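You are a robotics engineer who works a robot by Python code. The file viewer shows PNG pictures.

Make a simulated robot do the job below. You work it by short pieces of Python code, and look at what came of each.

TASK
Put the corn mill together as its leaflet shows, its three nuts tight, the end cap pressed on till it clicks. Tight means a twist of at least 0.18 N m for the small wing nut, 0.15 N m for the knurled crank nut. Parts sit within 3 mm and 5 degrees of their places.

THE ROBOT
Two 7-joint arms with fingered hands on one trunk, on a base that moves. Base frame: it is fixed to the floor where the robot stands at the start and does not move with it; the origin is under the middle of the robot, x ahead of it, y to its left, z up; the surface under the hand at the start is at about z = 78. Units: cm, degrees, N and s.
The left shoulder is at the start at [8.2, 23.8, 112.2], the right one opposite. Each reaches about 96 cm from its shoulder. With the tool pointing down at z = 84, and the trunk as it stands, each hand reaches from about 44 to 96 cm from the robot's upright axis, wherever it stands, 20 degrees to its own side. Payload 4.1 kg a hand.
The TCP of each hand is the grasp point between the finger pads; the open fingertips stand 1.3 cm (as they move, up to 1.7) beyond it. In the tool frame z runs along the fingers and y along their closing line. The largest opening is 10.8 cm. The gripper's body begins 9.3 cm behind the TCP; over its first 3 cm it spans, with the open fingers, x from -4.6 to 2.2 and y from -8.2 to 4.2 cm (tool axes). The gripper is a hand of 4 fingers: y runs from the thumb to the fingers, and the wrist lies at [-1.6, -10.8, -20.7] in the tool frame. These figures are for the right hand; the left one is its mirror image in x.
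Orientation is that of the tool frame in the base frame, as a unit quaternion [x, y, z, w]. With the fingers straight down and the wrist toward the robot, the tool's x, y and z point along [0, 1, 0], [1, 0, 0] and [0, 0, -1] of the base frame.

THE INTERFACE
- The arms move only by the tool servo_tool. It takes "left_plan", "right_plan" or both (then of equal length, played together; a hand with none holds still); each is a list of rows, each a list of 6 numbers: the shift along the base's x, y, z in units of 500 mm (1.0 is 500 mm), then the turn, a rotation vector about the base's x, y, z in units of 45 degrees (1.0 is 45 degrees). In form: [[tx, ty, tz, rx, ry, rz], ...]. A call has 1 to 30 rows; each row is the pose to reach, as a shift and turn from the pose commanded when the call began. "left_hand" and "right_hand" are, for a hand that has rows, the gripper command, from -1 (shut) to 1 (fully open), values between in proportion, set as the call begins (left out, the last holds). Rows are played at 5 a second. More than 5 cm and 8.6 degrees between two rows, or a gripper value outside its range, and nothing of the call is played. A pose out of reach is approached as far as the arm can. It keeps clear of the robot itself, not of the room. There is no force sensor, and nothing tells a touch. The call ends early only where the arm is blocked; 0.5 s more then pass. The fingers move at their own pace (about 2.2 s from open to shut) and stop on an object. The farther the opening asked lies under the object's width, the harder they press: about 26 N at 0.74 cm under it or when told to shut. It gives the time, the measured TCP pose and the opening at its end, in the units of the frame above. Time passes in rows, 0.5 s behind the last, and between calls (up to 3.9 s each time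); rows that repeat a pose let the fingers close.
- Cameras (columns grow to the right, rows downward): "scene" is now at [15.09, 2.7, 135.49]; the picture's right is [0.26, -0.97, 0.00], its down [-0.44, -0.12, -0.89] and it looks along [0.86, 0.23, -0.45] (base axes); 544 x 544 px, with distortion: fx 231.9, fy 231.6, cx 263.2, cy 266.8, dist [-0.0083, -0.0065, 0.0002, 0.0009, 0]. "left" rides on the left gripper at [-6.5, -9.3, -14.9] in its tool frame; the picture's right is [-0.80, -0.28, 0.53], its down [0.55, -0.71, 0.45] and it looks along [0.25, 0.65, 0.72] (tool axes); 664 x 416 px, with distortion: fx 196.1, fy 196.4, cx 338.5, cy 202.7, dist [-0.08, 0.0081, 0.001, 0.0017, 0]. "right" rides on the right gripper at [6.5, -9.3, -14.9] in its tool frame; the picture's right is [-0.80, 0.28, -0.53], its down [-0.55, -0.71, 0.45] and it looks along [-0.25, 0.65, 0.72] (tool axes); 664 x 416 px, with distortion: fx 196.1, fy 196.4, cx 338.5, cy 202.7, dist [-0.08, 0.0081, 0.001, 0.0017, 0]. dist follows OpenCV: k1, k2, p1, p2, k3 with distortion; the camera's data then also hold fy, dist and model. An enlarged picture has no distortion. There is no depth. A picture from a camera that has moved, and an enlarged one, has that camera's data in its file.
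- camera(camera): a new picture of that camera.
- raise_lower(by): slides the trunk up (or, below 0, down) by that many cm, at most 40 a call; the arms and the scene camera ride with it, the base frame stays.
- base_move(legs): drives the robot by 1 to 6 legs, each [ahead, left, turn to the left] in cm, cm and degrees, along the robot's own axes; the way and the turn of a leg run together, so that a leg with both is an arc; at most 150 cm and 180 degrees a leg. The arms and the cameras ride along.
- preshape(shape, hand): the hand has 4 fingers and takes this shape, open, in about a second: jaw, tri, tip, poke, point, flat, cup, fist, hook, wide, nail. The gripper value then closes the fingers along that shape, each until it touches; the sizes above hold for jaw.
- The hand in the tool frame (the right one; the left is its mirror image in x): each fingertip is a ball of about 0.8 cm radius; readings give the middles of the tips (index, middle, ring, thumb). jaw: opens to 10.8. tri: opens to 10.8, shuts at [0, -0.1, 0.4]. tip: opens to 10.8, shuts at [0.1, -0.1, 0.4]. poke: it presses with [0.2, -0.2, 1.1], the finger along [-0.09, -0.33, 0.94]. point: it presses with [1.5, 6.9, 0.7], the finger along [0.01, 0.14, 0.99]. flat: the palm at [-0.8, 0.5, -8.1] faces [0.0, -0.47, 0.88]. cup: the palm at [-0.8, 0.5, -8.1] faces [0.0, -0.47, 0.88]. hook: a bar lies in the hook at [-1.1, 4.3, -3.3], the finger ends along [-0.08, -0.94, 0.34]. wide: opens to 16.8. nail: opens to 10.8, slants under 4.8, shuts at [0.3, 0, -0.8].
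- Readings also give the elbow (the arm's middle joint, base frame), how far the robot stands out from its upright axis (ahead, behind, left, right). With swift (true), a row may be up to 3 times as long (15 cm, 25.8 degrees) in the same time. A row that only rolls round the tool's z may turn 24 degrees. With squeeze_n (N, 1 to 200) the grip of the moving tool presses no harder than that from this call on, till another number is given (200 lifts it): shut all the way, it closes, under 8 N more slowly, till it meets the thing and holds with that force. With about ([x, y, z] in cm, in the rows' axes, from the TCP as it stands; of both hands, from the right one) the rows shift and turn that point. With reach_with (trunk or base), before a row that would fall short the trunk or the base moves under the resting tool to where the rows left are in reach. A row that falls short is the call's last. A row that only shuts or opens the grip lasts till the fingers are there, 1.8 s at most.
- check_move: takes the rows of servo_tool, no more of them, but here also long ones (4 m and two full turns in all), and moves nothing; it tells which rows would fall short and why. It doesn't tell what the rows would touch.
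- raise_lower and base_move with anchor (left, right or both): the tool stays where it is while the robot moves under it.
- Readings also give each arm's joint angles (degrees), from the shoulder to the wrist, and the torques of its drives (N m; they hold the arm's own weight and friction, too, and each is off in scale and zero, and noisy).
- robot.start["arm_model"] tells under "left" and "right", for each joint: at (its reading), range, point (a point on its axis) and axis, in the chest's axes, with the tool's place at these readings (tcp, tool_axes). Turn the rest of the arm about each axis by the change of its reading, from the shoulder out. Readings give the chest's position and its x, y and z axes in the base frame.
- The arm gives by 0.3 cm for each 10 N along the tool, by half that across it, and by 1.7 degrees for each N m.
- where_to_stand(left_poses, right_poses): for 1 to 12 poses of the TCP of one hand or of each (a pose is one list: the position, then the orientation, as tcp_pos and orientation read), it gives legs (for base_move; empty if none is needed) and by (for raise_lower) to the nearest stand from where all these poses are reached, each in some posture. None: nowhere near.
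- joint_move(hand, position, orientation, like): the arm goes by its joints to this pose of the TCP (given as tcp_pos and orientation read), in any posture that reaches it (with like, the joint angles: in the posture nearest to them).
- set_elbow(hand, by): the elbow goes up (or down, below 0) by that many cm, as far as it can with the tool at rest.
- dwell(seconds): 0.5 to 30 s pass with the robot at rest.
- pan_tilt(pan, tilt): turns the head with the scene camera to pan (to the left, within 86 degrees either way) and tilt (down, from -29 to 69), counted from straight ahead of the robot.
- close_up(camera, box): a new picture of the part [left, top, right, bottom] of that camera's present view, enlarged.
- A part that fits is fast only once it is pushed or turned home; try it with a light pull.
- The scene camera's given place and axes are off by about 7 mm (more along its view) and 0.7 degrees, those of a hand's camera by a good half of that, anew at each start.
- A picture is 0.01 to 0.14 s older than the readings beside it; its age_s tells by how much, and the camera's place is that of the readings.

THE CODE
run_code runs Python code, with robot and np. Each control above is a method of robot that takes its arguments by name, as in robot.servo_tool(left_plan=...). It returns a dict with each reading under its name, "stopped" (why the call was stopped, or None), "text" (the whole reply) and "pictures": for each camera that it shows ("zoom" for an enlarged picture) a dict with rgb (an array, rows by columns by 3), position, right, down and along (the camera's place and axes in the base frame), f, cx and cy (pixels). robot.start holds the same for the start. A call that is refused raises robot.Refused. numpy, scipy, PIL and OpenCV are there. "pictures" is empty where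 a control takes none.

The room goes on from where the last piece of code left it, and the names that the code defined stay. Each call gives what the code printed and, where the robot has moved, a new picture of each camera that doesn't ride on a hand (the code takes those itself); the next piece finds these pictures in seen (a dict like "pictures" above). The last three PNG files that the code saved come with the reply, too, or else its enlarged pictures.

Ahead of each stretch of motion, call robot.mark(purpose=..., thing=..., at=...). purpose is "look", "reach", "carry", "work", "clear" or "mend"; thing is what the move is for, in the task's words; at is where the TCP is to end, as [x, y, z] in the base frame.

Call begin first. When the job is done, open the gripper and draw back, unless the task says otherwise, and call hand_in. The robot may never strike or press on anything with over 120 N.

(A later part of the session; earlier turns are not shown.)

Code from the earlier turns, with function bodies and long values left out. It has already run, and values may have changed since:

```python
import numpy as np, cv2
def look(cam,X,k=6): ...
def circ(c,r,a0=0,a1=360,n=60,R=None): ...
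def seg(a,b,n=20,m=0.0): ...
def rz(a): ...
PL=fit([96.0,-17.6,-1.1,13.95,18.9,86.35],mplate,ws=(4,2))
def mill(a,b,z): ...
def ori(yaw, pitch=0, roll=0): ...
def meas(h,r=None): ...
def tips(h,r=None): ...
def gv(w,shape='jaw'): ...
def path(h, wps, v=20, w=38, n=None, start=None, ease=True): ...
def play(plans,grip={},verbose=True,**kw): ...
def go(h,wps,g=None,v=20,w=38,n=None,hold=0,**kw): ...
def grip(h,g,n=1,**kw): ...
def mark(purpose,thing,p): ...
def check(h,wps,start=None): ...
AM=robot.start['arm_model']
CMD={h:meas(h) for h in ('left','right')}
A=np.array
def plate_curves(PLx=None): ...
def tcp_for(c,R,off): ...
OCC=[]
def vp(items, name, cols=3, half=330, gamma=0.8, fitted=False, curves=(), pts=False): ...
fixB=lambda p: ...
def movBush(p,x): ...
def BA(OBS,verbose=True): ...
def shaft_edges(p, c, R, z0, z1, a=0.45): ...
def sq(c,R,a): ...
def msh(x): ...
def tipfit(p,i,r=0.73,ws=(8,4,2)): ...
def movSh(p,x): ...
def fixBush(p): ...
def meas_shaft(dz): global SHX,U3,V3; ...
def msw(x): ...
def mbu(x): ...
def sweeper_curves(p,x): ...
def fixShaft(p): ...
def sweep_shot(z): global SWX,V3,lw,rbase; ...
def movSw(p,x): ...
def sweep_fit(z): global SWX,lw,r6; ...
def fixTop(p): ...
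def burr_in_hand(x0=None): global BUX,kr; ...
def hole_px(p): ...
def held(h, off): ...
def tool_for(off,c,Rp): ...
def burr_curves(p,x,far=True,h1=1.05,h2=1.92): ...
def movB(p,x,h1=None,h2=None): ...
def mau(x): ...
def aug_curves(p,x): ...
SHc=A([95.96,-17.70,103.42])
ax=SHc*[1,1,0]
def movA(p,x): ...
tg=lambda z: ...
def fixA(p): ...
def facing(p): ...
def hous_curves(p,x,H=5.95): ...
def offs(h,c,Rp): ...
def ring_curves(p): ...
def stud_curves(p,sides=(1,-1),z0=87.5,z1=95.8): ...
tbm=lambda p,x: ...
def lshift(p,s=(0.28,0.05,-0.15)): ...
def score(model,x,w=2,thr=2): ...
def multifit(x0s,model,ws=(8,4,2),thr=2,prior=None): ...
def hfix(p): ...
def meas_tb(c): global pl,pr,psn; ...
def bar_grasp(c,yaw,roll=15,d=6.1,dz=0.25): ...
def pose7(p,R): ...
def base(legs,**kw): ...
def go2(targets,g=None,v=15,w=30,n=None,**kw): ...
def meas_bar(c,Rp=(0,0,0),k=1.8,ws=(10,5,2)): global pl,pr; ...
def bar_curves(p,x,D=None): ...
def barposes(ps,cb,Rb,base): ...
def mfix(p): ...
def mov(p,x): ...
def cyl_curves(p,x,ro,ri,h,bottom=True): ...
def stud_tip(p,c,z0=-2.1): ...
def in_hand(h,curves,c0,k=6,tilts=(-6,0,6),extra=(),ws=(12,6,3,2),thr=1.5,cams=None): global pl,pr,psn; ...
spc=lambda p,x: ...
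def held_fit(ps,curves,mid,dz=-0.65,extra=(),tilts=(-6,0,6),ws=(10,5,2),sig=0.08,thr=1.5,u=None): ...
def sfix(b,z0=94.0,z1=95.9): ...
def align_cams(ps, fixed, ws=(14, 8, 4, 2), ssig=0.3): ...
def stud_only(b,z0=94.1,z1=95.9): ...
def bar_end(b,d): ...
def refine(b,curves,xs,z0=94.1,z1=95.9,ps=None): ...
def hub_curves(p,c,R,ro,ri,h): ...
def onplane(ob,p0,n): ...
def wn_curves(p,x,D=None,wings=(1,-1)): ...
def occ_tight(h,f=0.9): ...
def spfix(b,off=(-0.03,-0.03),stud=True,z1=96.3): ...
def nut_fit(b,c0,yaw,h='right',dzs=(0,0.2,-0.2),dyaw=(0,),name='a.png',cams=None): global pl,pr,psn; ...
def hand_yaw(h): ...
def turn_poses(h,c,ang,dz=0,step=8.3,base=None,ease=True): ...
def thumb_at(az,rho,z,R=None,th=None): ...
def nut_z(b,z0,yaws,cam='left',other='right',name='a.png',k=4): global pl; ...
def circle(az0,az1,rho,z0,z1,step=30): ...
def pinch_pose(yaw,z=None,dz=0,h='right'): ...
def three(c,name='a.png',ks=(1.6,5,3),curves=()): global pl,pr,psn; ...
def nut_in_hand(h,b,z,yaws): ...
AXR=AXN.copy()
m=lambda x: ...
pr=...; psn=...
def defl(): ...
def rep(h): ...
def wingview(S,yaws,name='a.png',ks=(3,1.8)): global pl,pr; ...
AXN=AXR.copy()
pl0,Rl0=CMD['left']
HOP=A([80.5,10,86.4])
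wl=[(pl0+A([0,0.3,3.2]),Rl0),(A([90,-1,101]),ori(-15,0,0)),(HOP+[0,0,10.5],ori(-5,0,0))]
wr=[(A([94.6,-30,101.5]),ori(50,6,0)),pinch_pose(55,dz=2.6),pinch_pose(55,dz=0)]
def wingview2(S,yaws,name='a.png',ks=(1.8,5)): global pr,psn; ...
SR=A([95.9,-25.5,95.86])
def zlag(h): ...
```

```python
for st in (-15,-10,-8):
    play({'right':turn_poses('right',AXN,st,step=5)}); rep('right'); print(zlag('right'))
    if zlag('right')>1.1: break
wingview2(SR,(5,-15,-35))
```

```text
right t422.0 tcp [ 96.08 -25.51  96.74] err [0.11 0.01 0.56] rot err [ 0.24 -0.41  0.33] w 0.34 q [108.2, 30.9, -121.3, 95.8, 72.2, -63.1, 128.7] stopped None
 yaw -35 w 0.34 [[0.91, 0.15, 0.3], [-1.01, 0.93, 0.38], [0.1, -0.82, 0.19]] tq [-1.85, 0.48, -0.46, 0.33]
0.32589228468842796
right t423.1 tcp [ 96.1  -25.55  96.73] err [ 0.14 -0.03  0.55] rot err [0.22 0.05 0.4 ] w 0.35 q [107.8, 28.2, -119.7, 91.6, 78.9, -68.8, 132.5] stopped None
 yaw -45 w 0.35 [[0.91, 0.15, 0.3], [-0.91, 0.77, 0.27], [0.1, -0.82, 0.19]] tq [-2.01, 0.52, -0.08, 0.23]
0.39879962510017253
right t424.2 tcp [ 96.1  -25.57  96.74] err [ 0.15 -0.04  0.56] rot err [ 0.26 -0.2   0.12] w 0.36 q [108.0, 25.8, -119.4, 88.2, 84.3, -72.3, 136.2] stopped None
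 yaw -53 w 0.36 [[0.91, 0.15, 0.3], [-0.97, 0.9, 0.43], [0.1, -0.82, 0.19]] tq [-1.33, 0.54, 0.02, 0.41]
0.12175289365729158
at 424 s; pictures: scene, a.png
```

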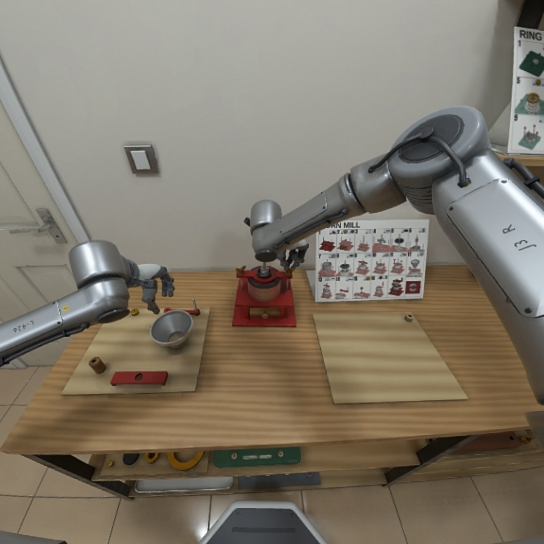

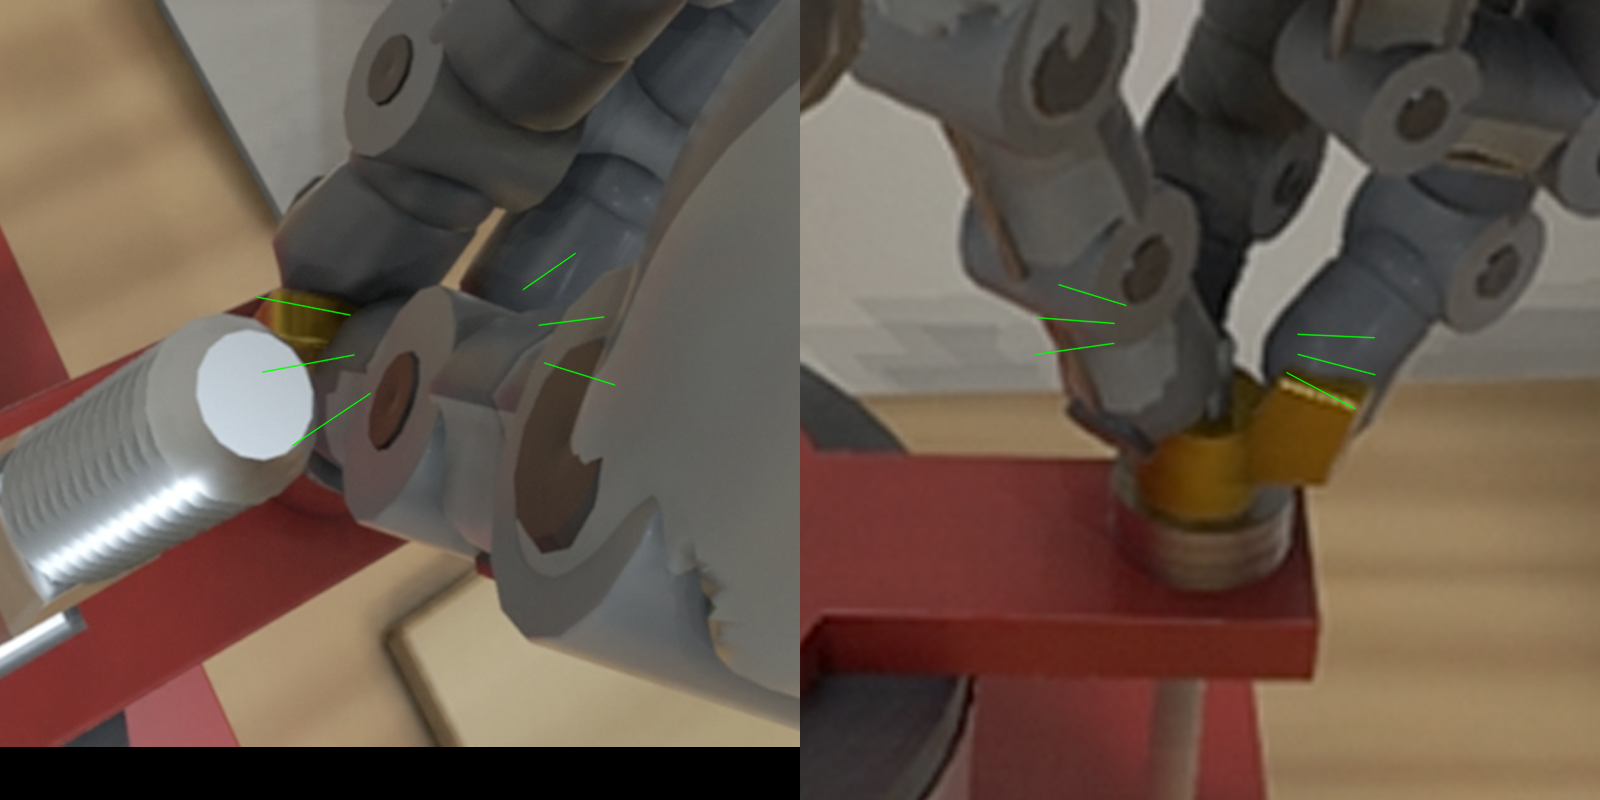

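```python
P=turn_poses('right',AXN,20,step=7,ease=False)
play({'right':[CMD['right']]*2+P},{'right':gv(4.5,'tri')},squeeze_n=200); rep('right')
SL=A([96.05,-9.92,95.86])
p1=look('scene',SL,6); p2=look('scene',SR,6); pr=look('right',SR,6)
cs=[circ(SL,0.7),circ(SR,0.7),circ(SL+[0,0,0.84],0.17),circ(SR+[0,0,0.84],0.17),circ(SL-[0,0,1.16],0.7),circ(SR-[0,0,1.16],0.7)]
vp([(p1,SL,8),(p2,SR,8),(pr,SR,2)],'a.png',half=330,curves=cs)
vp([(p1,SL,8),(p2,SR,8),(pr,SR,2)],'b.png',half=330)
```

```text
right t426.9 tcp [ 96.05 -25.68  96.29] err [ 0.08 -0.16  0.11] rot err [-0.47 -0.03 -0.05] w 4.37 q [107.7, 31.0, -121.2, 96.0, 71.4, -63.1, 127.4] stopped None
 yaw -33 w 4.37 [[0.92, 3.02, 0.47], [-1.01, 2.97, 0.39], [-0.27, -3.15, 0.33]] tq [-4.63, -1.3, 0.08, 0.37]
at 427 s; pictures: scene, a.png, b.png
```

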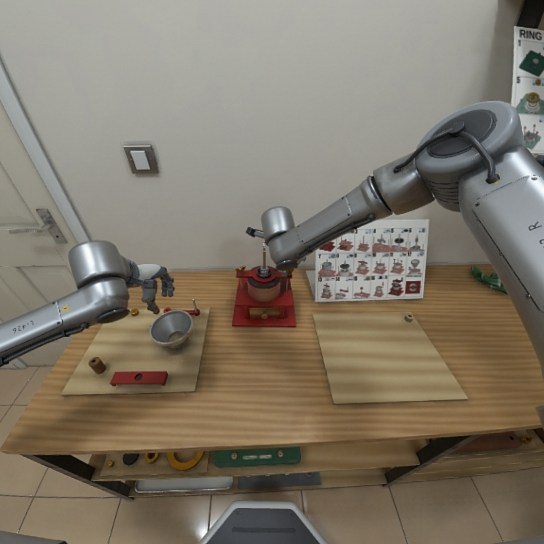

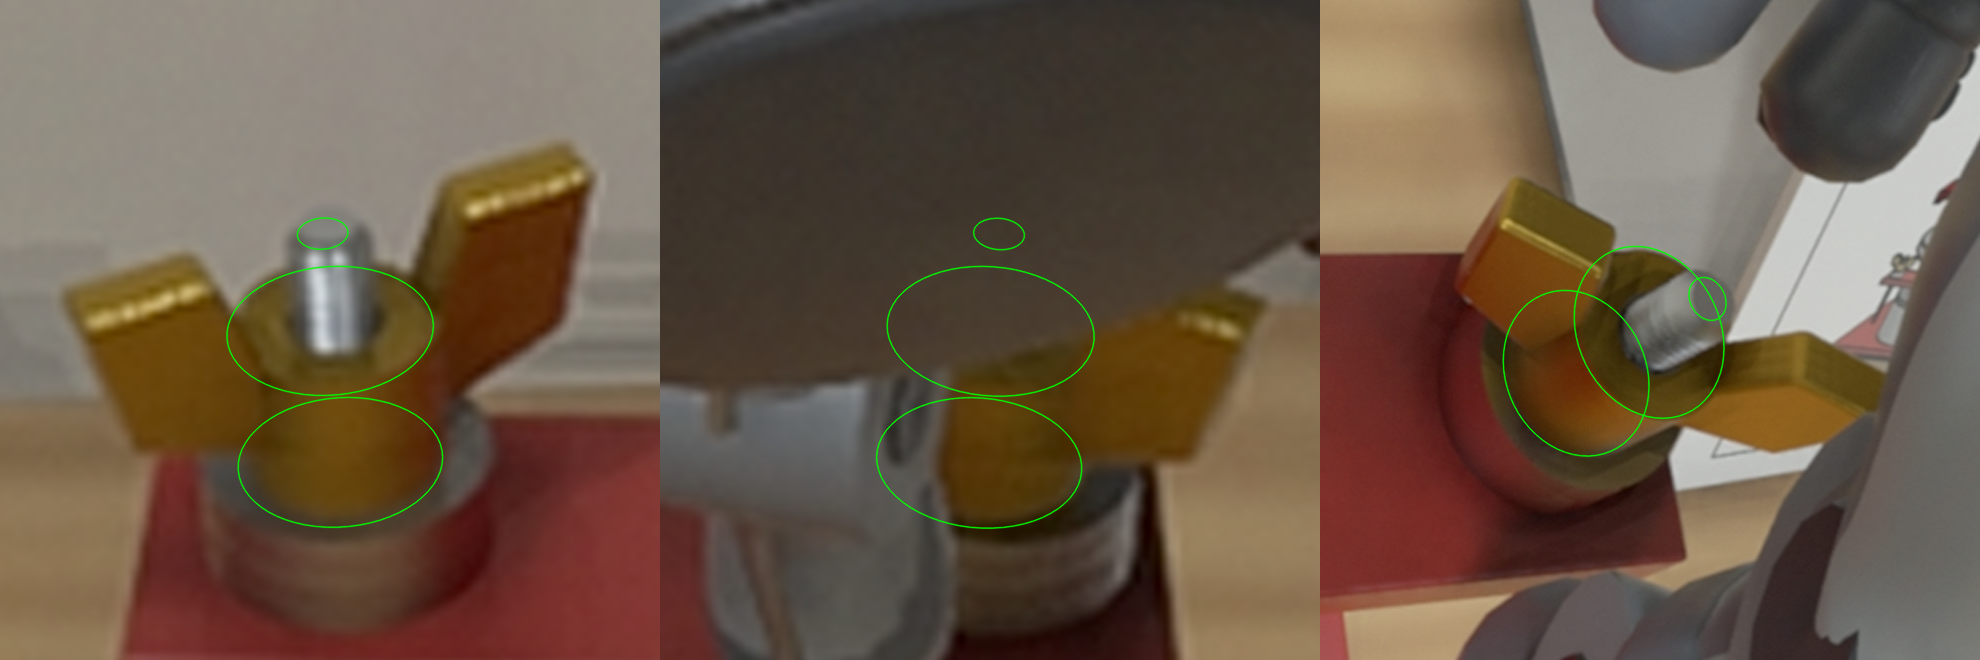

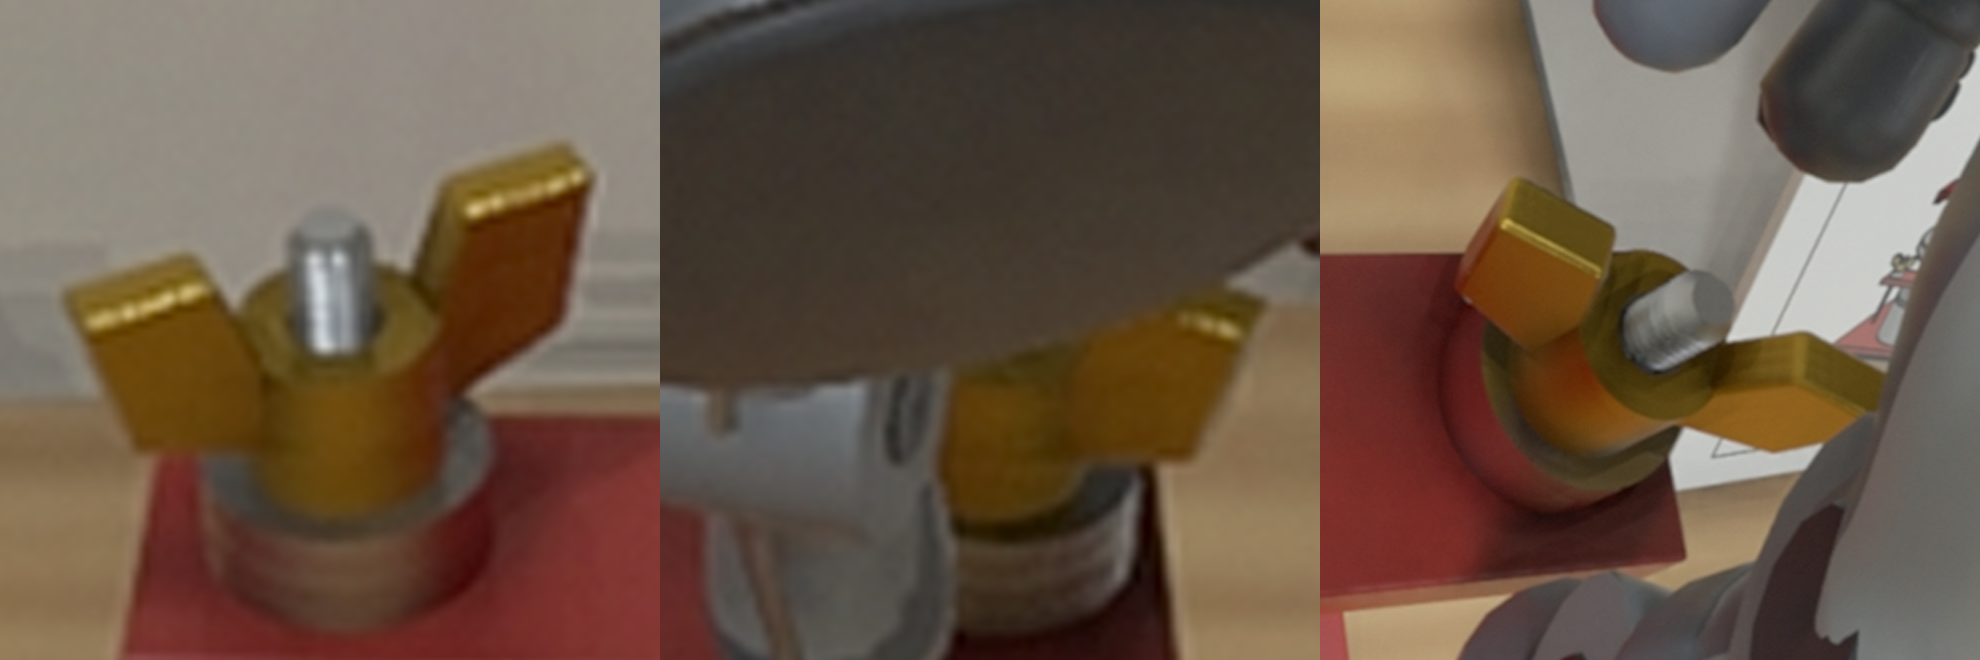

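```python
AXN=A([95.9,-25.5,0]); ZH=95.86
THR=[-0.27,-3.15,0.31]
azs=[135,118,98,76,54,32,18]; rhos=[2.6,2.0,1.75,1.75,1.75,1.75,1.75]; yaws=np.linspace(-30,5,len(azs))
P=[thumb_at(a,r_,ZH+0.2,R=ori(y,0,0),th=THR) for a,r_,y in zip(azs,rhos,yaws)]
up=thumb_at(40,1.9,ZH+2.2,R=ori(15,0,0),th=THR)
w=[up,pinch_pose(50,dz=2.2),pinch_pose(70,dz=-0.25)]
Q=path('right',w,v=10,start=P[-1])
print(len(P),len(Q))
c=check('right',[P[-1]]+w); print(c['text'][:60])
mark('work','right wing nut',w[-1][0])
play({'right':P+Q})
wingview2(SR,(90,75,60))
```

```text
7 10
6 rows: every row is in reach
right fingertips at the last pose, as now bent (base frame): [[97.6, 14.5, 95.4], [99.5, 14.6, 95.5], [101.3, 10.8, 101.9], [98.9, 8.5, 95.6]]
every row is in reach
right fingertips at the last pose, as 
right t430.7 tcp [ 95.94 -25.54  95.88] err [ 0.02 -0.09  0.04] rot err [ 0.15  0.07 -0.22] w 4.5 q [90.2, 45.1, -94.5, 83.6, 117.0, -36.6, -26.3] stopped None
at 431 s; pictures: scene, a.png
```

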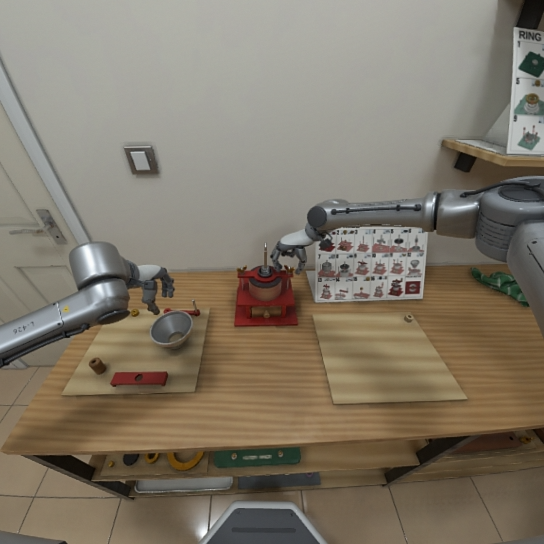

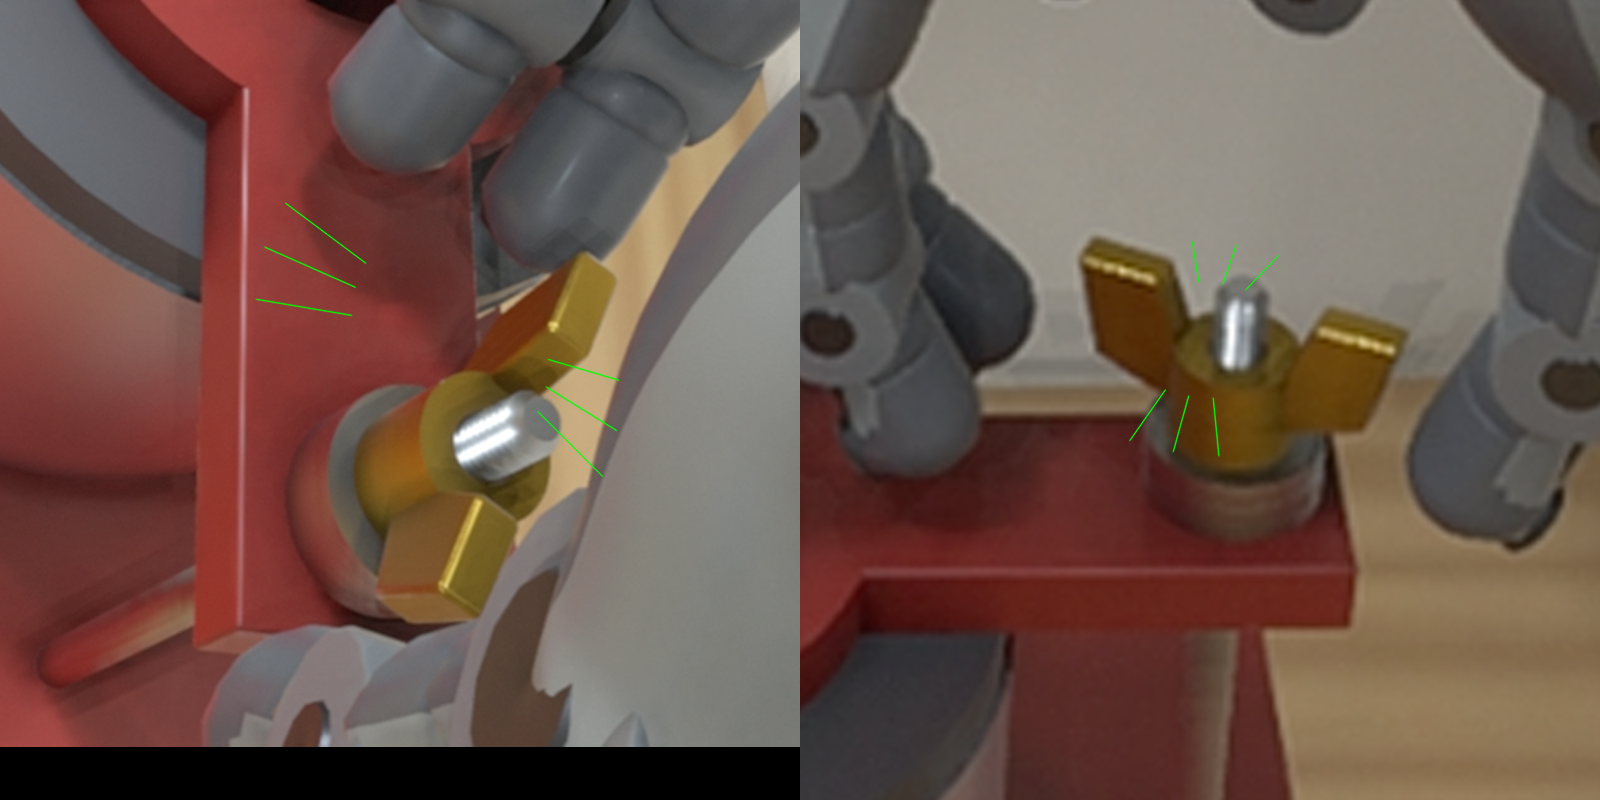

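```python
PLold=PL.copy(); SHold=SHc.copy()
OCC.clear()
ps=look('scene',mill(0,0,88),5)
m=lambda y:[(ps,c) for c in plate_curves([y[0],y[1],y[2],*PL[3:]])]
y=multifit([[PL[0]+0.4,PL[1]-0.2,a] for a in (-0.6,1,2.5,4)],m,ws=(12,6,3)); print(y, y-PL[:3])
vp([(ps,mill(0,0,88),1.4)],'a.png',cols=1,half=600,fitted=True)
print(AM['right']['range'])
for yw in (90,100,110,120):
    c=check('right',[pinch_pose(yw)]); print(yw,c['text'][:90].replace('\n',' '))
```

```text
fit [ 96.45 -18.16   1.76] n 63 med px 0.21
[ 96.45 -18.16   1.76] [ 0.42 -0.42  2.35]
[[-66.0, 170.0], [-23.0, 147.0], [-147.0, 147.0], [2.0, 144.0], [-164.0, 164.0], [-115.0, 115.0], [-172.0, 172.0]]
1 rows: every row is in reach
right fingertips at the last pose, as now bent (base frame): [[96.6, 14.0, 95.7], [98.3, 14.7, 95.8], [101.3, 11.8, 102.1], [99.9, 8.8, 95.8]]
90 every row is in reach right fingertips at the last pose, as now bent (base frame): [[96.6,
2 rows: every row is in reach
right fingertips at the last pose, as now bent (base frame): [[96.2, 13.6, 95.7], [97.8, 14.6, 95.8], [101.2, 12.3, 102.1], [100.4, 9.1, 95.8]]
100 every row is in reach right fingertips at the last pose, as now bent (base frame): [[96.2,
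2 rows: every row is in reach
right fingertips at the last pose, as now bent (base frame): [[95.8, 13.2, 95.7], [97.3, 14.5, 95.8], [101.1, 12.7, 102.1], [100.8, 9.4, 95.8]]
110 every row is in reach right fingertips at the last pose, as now bent (base frame): [[95.8,
2 rows: every row is in reach
right fingertips at the last pose, as now bent (base frame): [[95.6, 12.7, 95.7], [96.8, 14.2, 95.8], [100.8, 13.2, 102.1], [101.1, 9.9, 95.8]]
120 every row is in reach right fingertips at the last pose, as now bent (base frame): [[95.6,
at 431 s; pictures: scene, a.png
```

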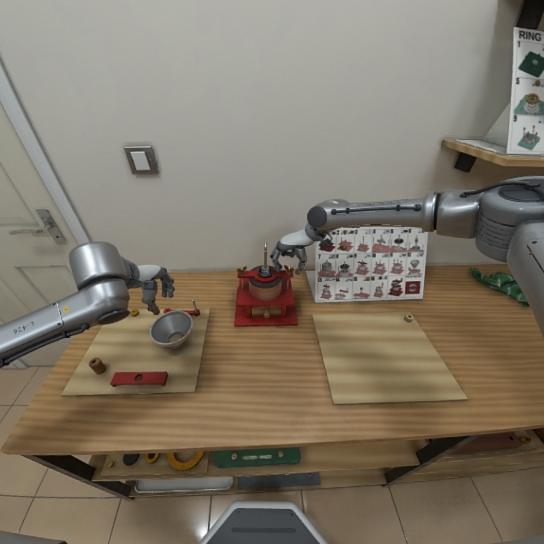

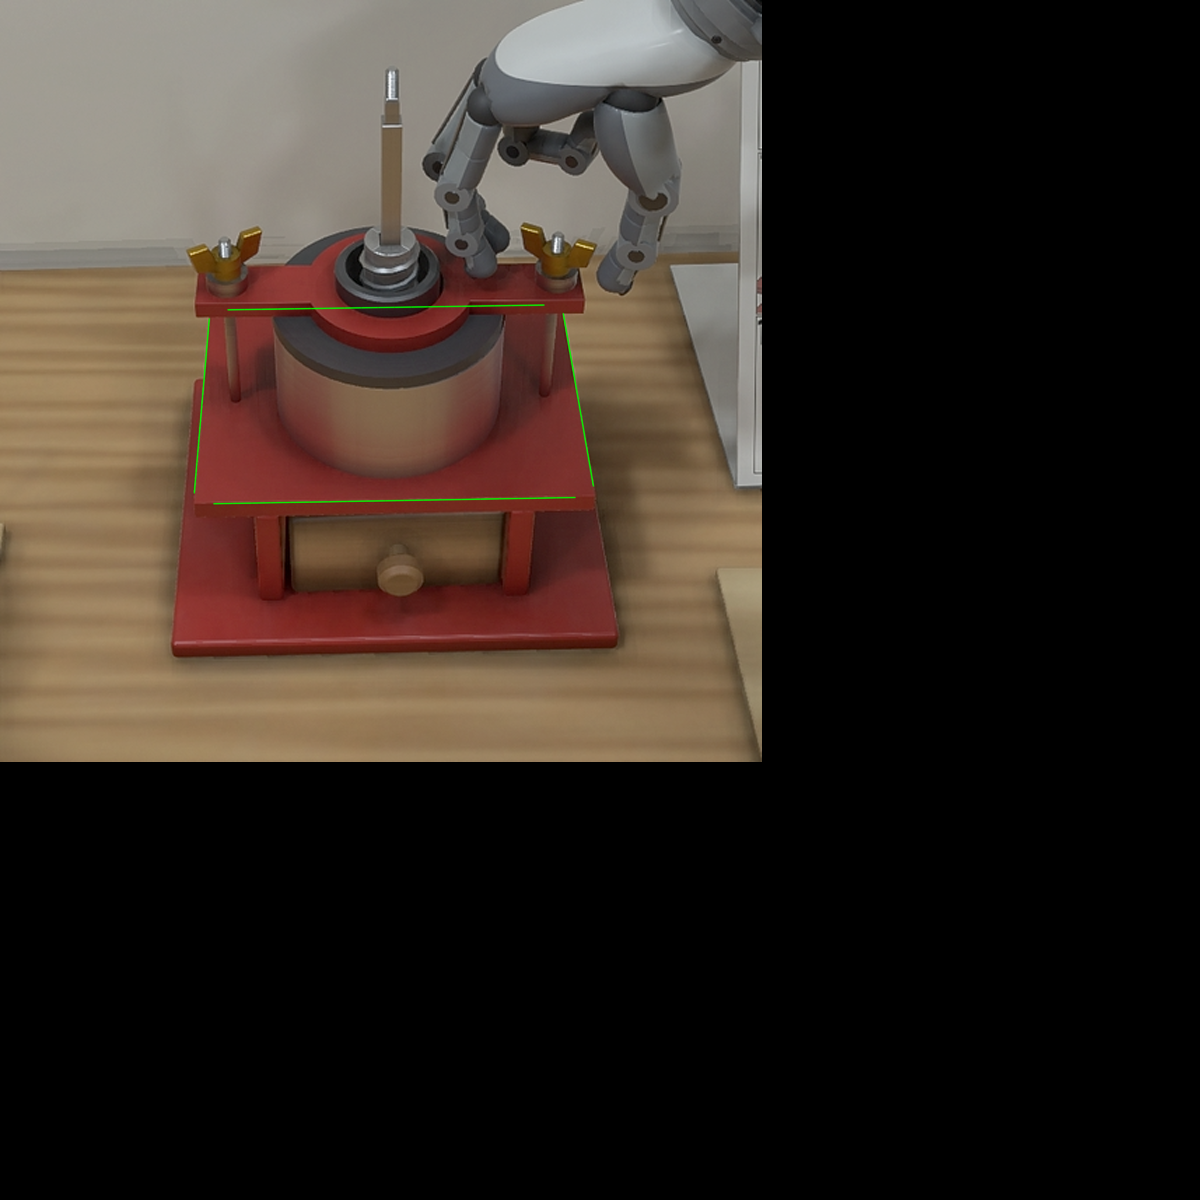

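```python
def move_mill(ynew):
    global PL,SHc,ax
    d=ynew[2]-PL[2]; c0=A([PL[0],PL[1],0]); c1=A([ynew[0],ynew[1],0])
    f=lambda X:c1+rz(d)@(A(X,float)-c0)
    SHc=f(SHc); ax=SHc*[1,1,0]; PL=PL.copy(); PL[:3]=ynew[:3]
    return f
f=move_mill(y); AXN=f(AXN); SR=f(SR); SL=f(SL); print(AXN,SHc)
def pinch2(yaw,pitch,dx=0,dz=0):
    R=ori(yaw,pitch,0); return (tcp_for(AXN+[0,0,95.95-0.15+dz]+R[:,0]*dx,R,[0,-0.05,0.38]),R)
w=[pinch2(85,6,0.05,-0.2),pinch2(108,11,0.1,-0.2)]
c=check('right',w); print(c['text'][:60])
mark('mend','right wing nut',w[-1][0])
go('right',w,v=8,w=30)
wingview2(SR,(-20,-30,-40),ks=(1.6,3.5))
print(tips('right')-SR)
```

```text
[ 96.64 -25.92   0.  ] [ 96.38 -18.12 103.42]
2 rows: every row is in reach
right fingertips at the last pose, as now bent (base frame): [[96.7, 13.1, 96.1], [98.2, 14.3, 96.2], [102.6, 11.5, 101.8], [101.4, 9.2, 95.2]]
every row is in reach
right fingertips at the last pose, as 
right t433.3 tcp [ 96.6  -26.05  96.07] err [ 0.05 -0.08  0.09] rot err [-0.14  0.08 -0.13] w 4.5 q [79.8, 30.2, -65.8, 44.1, 129.8, -81.9, -83.5] stopped None
[[-1.85  2.49  0.32]
 [ 0.01  3.02  0.39]
 [ 3.09 -1.18  5.91]
 [ 1.15 -2.94 -0.71]]
at 433 s; pictures: scene, a.png
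```

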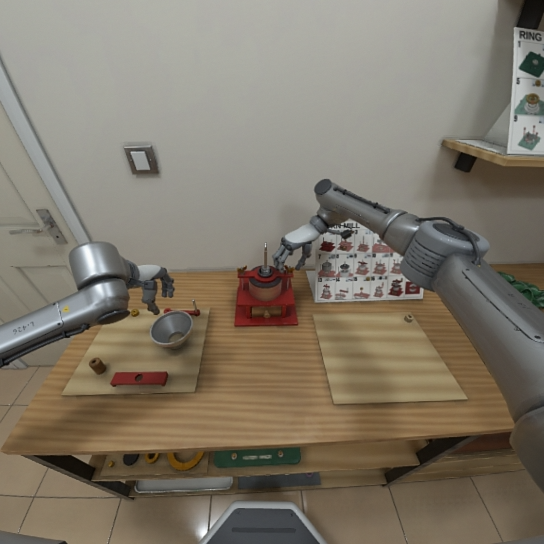

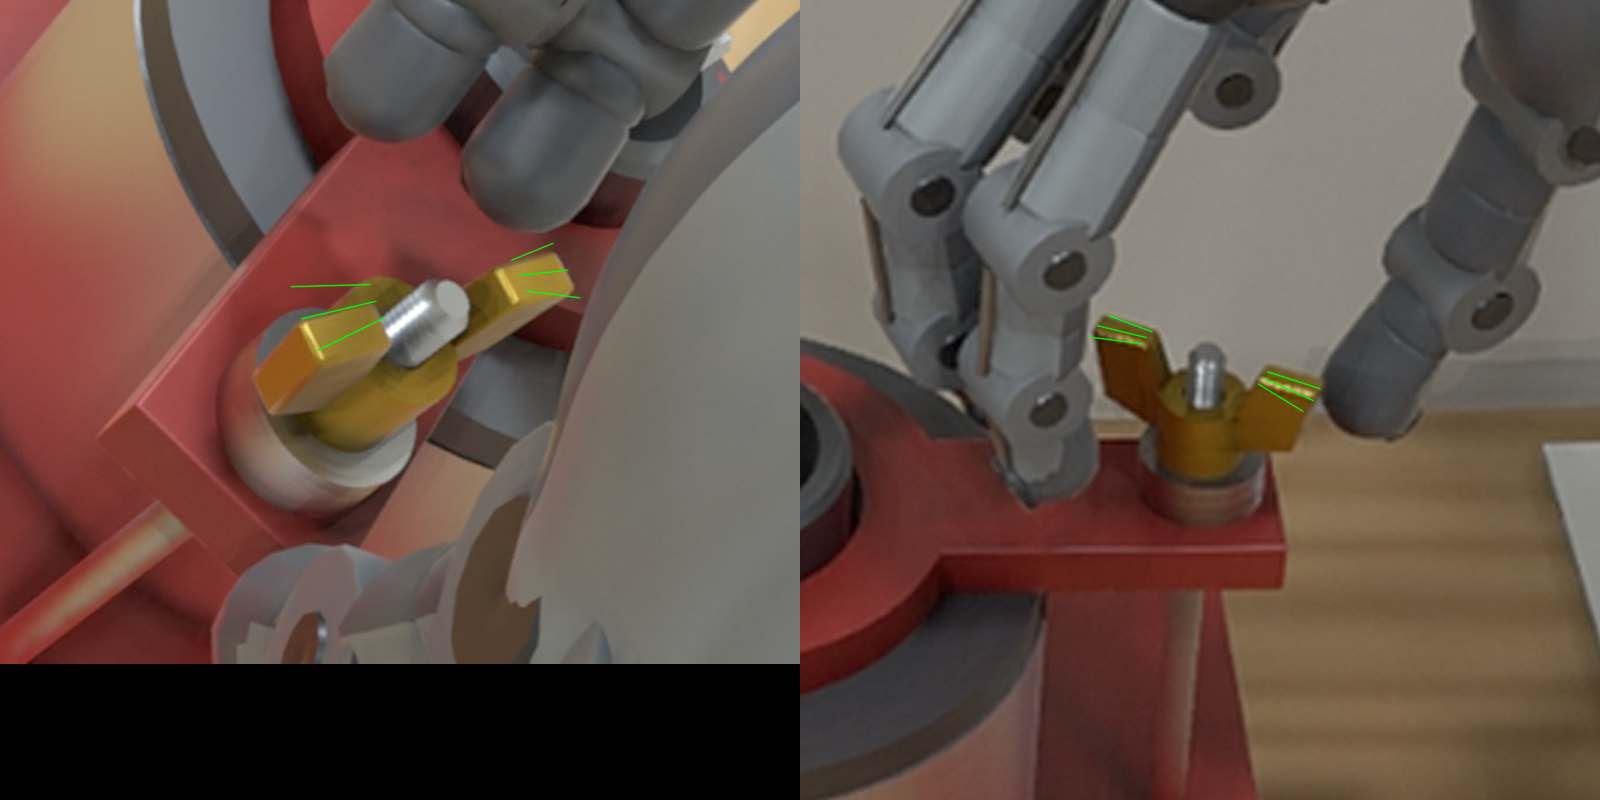

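```python
mark('work','right wing nut',CMD['right'][0])
grip('right',-1,squeeze_n=20); rep('right'); print(zlag('right'))
play({'right':turn_poses('right',AXN,-14,step=4)}); rep('right'); print(zlag('right'))
wingview2(SR,(-25,-40,-55),ks=(1.6,3.5))
```

```text
right t435.2 tcp [ 96.68 -26.06  96.01] err [ 0.12 -0.09  0.03] rot err [-0.14  0.08 -0.13] w 1.21 q [79.8, 30.1, -65.8, 44.0, 129.8, -82.0, -83.6] stopped None
 yaw 108 w 1.21 [[0.96, 0.64, 0.44], [-0.89, 1.86, 0.4], [-0.02, -1.33, 0.19]] tq [0.33, 0.29, 0.61, 0.55]
-0.13399930267303836
right t436.7 tcp [ 96.64 -26.    96.05] err [ 0.1  -0.05  0.07] rot err [-0.05 -0.11  0.98] w 0.97 q [78.7, 39.1, -71.1, 61.6, 131.4, -64.2, -69.5] stopped None
 yaw 94 w 0.97 [[0.92, 0.46, 0.38], [-0.89, 2.07, 0.45], [0.0, -1.37, 0.3]] tq [1.45, 1.19, -0.04, 1.0]
0.982613020739998
at 437 s; pictures: scene, a.png
```

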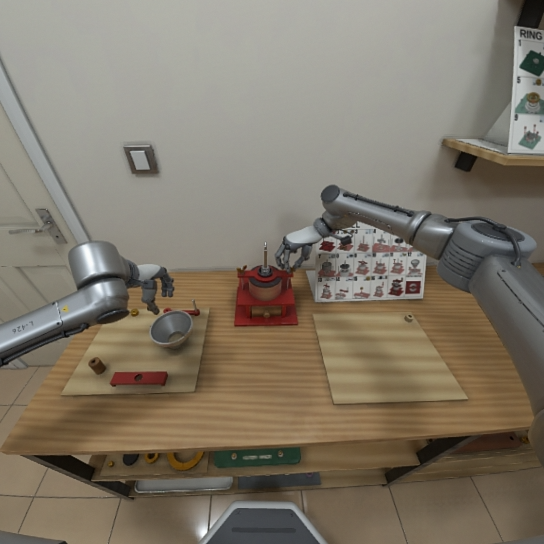

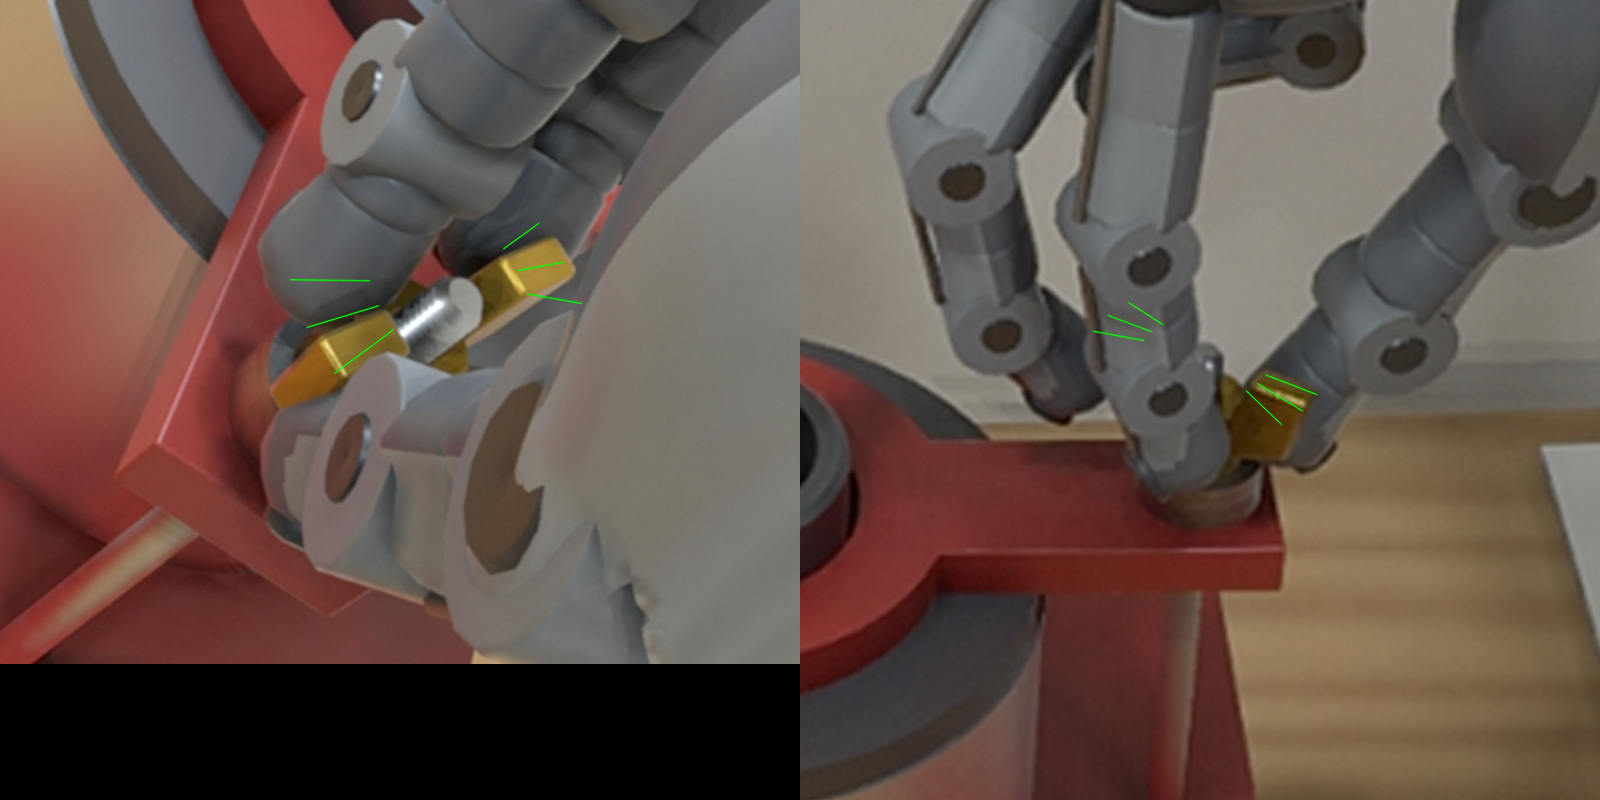

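```python
play({'right':turn_poses('right',AXN,-4,step=2)}); rep('right'); print(zlag('right'))
wingview2(SR,(-25,-40,-55),ks=(1.6,3.5))
```

```text
right t437.8 tcp [ 96.7  -26.05  96.03] err [ 0.16 -0.11  0.05] rot err [-0.22  0.09  0.76] w 1.03 q [78.7, 41.3, -72.7, 66.3, 130.2, -58.9, -64.3] stopped None
 yaw 90 w 1.03 [[1.07, 0.55, 0.35], [-0.95, 1.92, 0.52], [0.02, -1.23, 0.35]] tq [1.09, 0.98, 0.17, 0.89]
0.7579663720598258
at 438 s; pictures: scene, a.png
```

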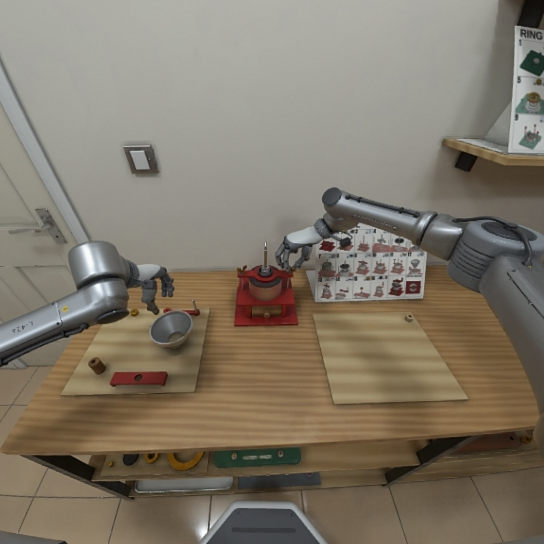

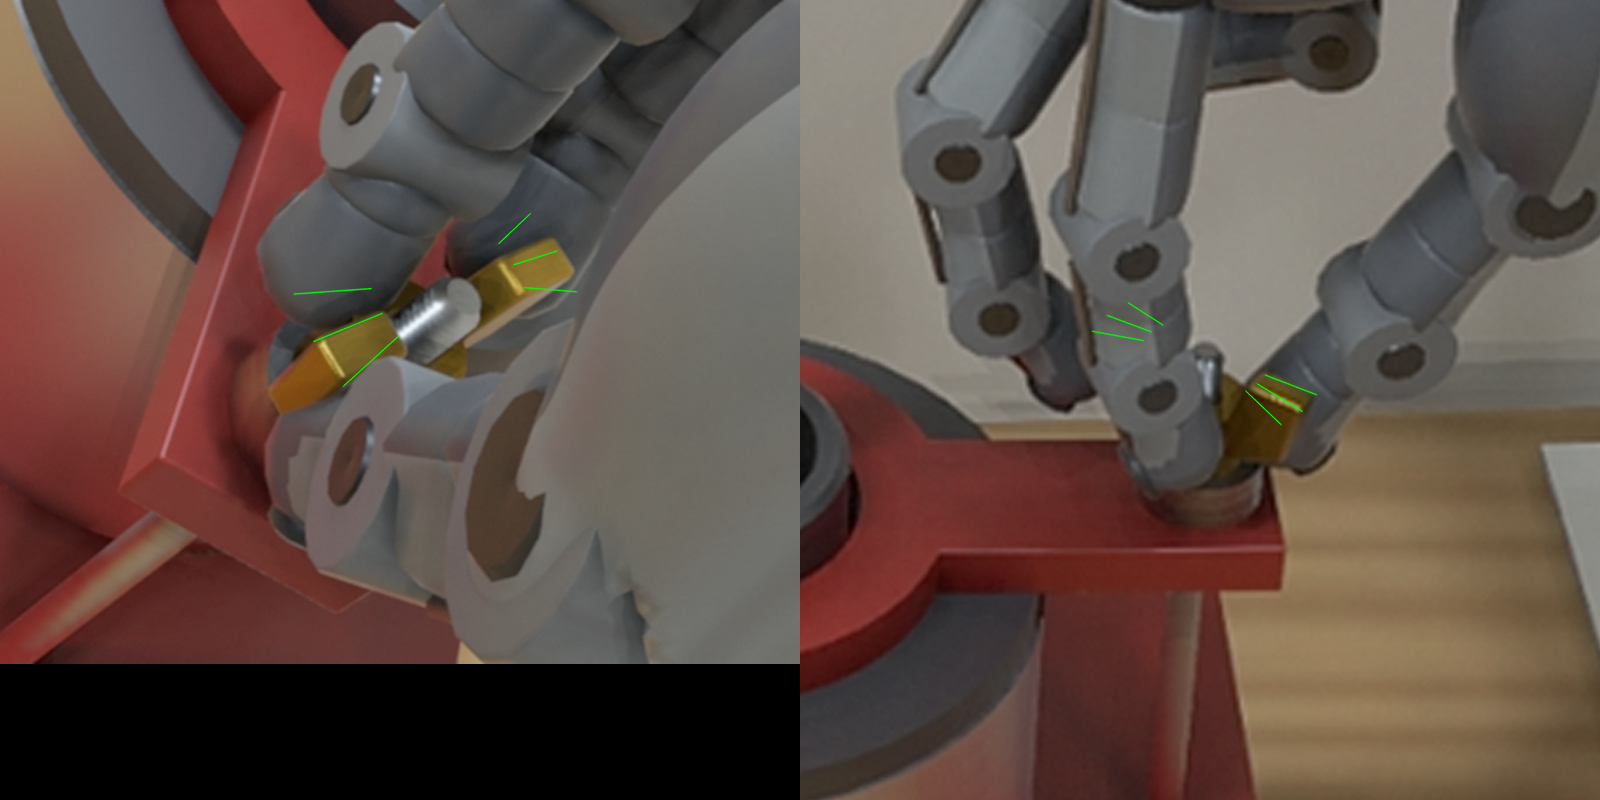

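```python
def twist_to(y0,y1,p0,p1,dz0,dz1,step=4):
    n=int(np.ceil(abs(y1-y0)/step))
    return [pinch2(y0+(y1-y0)*a,p0+(p1-p0)*a,0.1,dz0+(dz1-dz0)*a) for a in np.arange(1,n+1)/n]
play({'right':twist_to(90,72,11,5,-0.2,-0.1)}); rep('right'); print(zlag('right'))
wingview2(SR,(-40,-55,-70),ks=(1.6,3.5))
```

```text
right t439.4 tcp [ 96.85 -26.15  95.91] err [ 0.29 -0.28 -0.17] rot err [ 0.06 -0.32  0.29] w 1.05 q [87.2, 46.8, -89.4, 81.7, 122.2, -37.5, -36.1] stopped None
 yaw 72 w 1.05 [[1.03, 0.86, 0.34], [-1.05, 1.91, 0.42], [0.04, -1.41, 0.3]] tq [2.62, 1.61, -0.34, 1.25]
0.2897515852666536
at 439 s; pictures: scene, a.png
```

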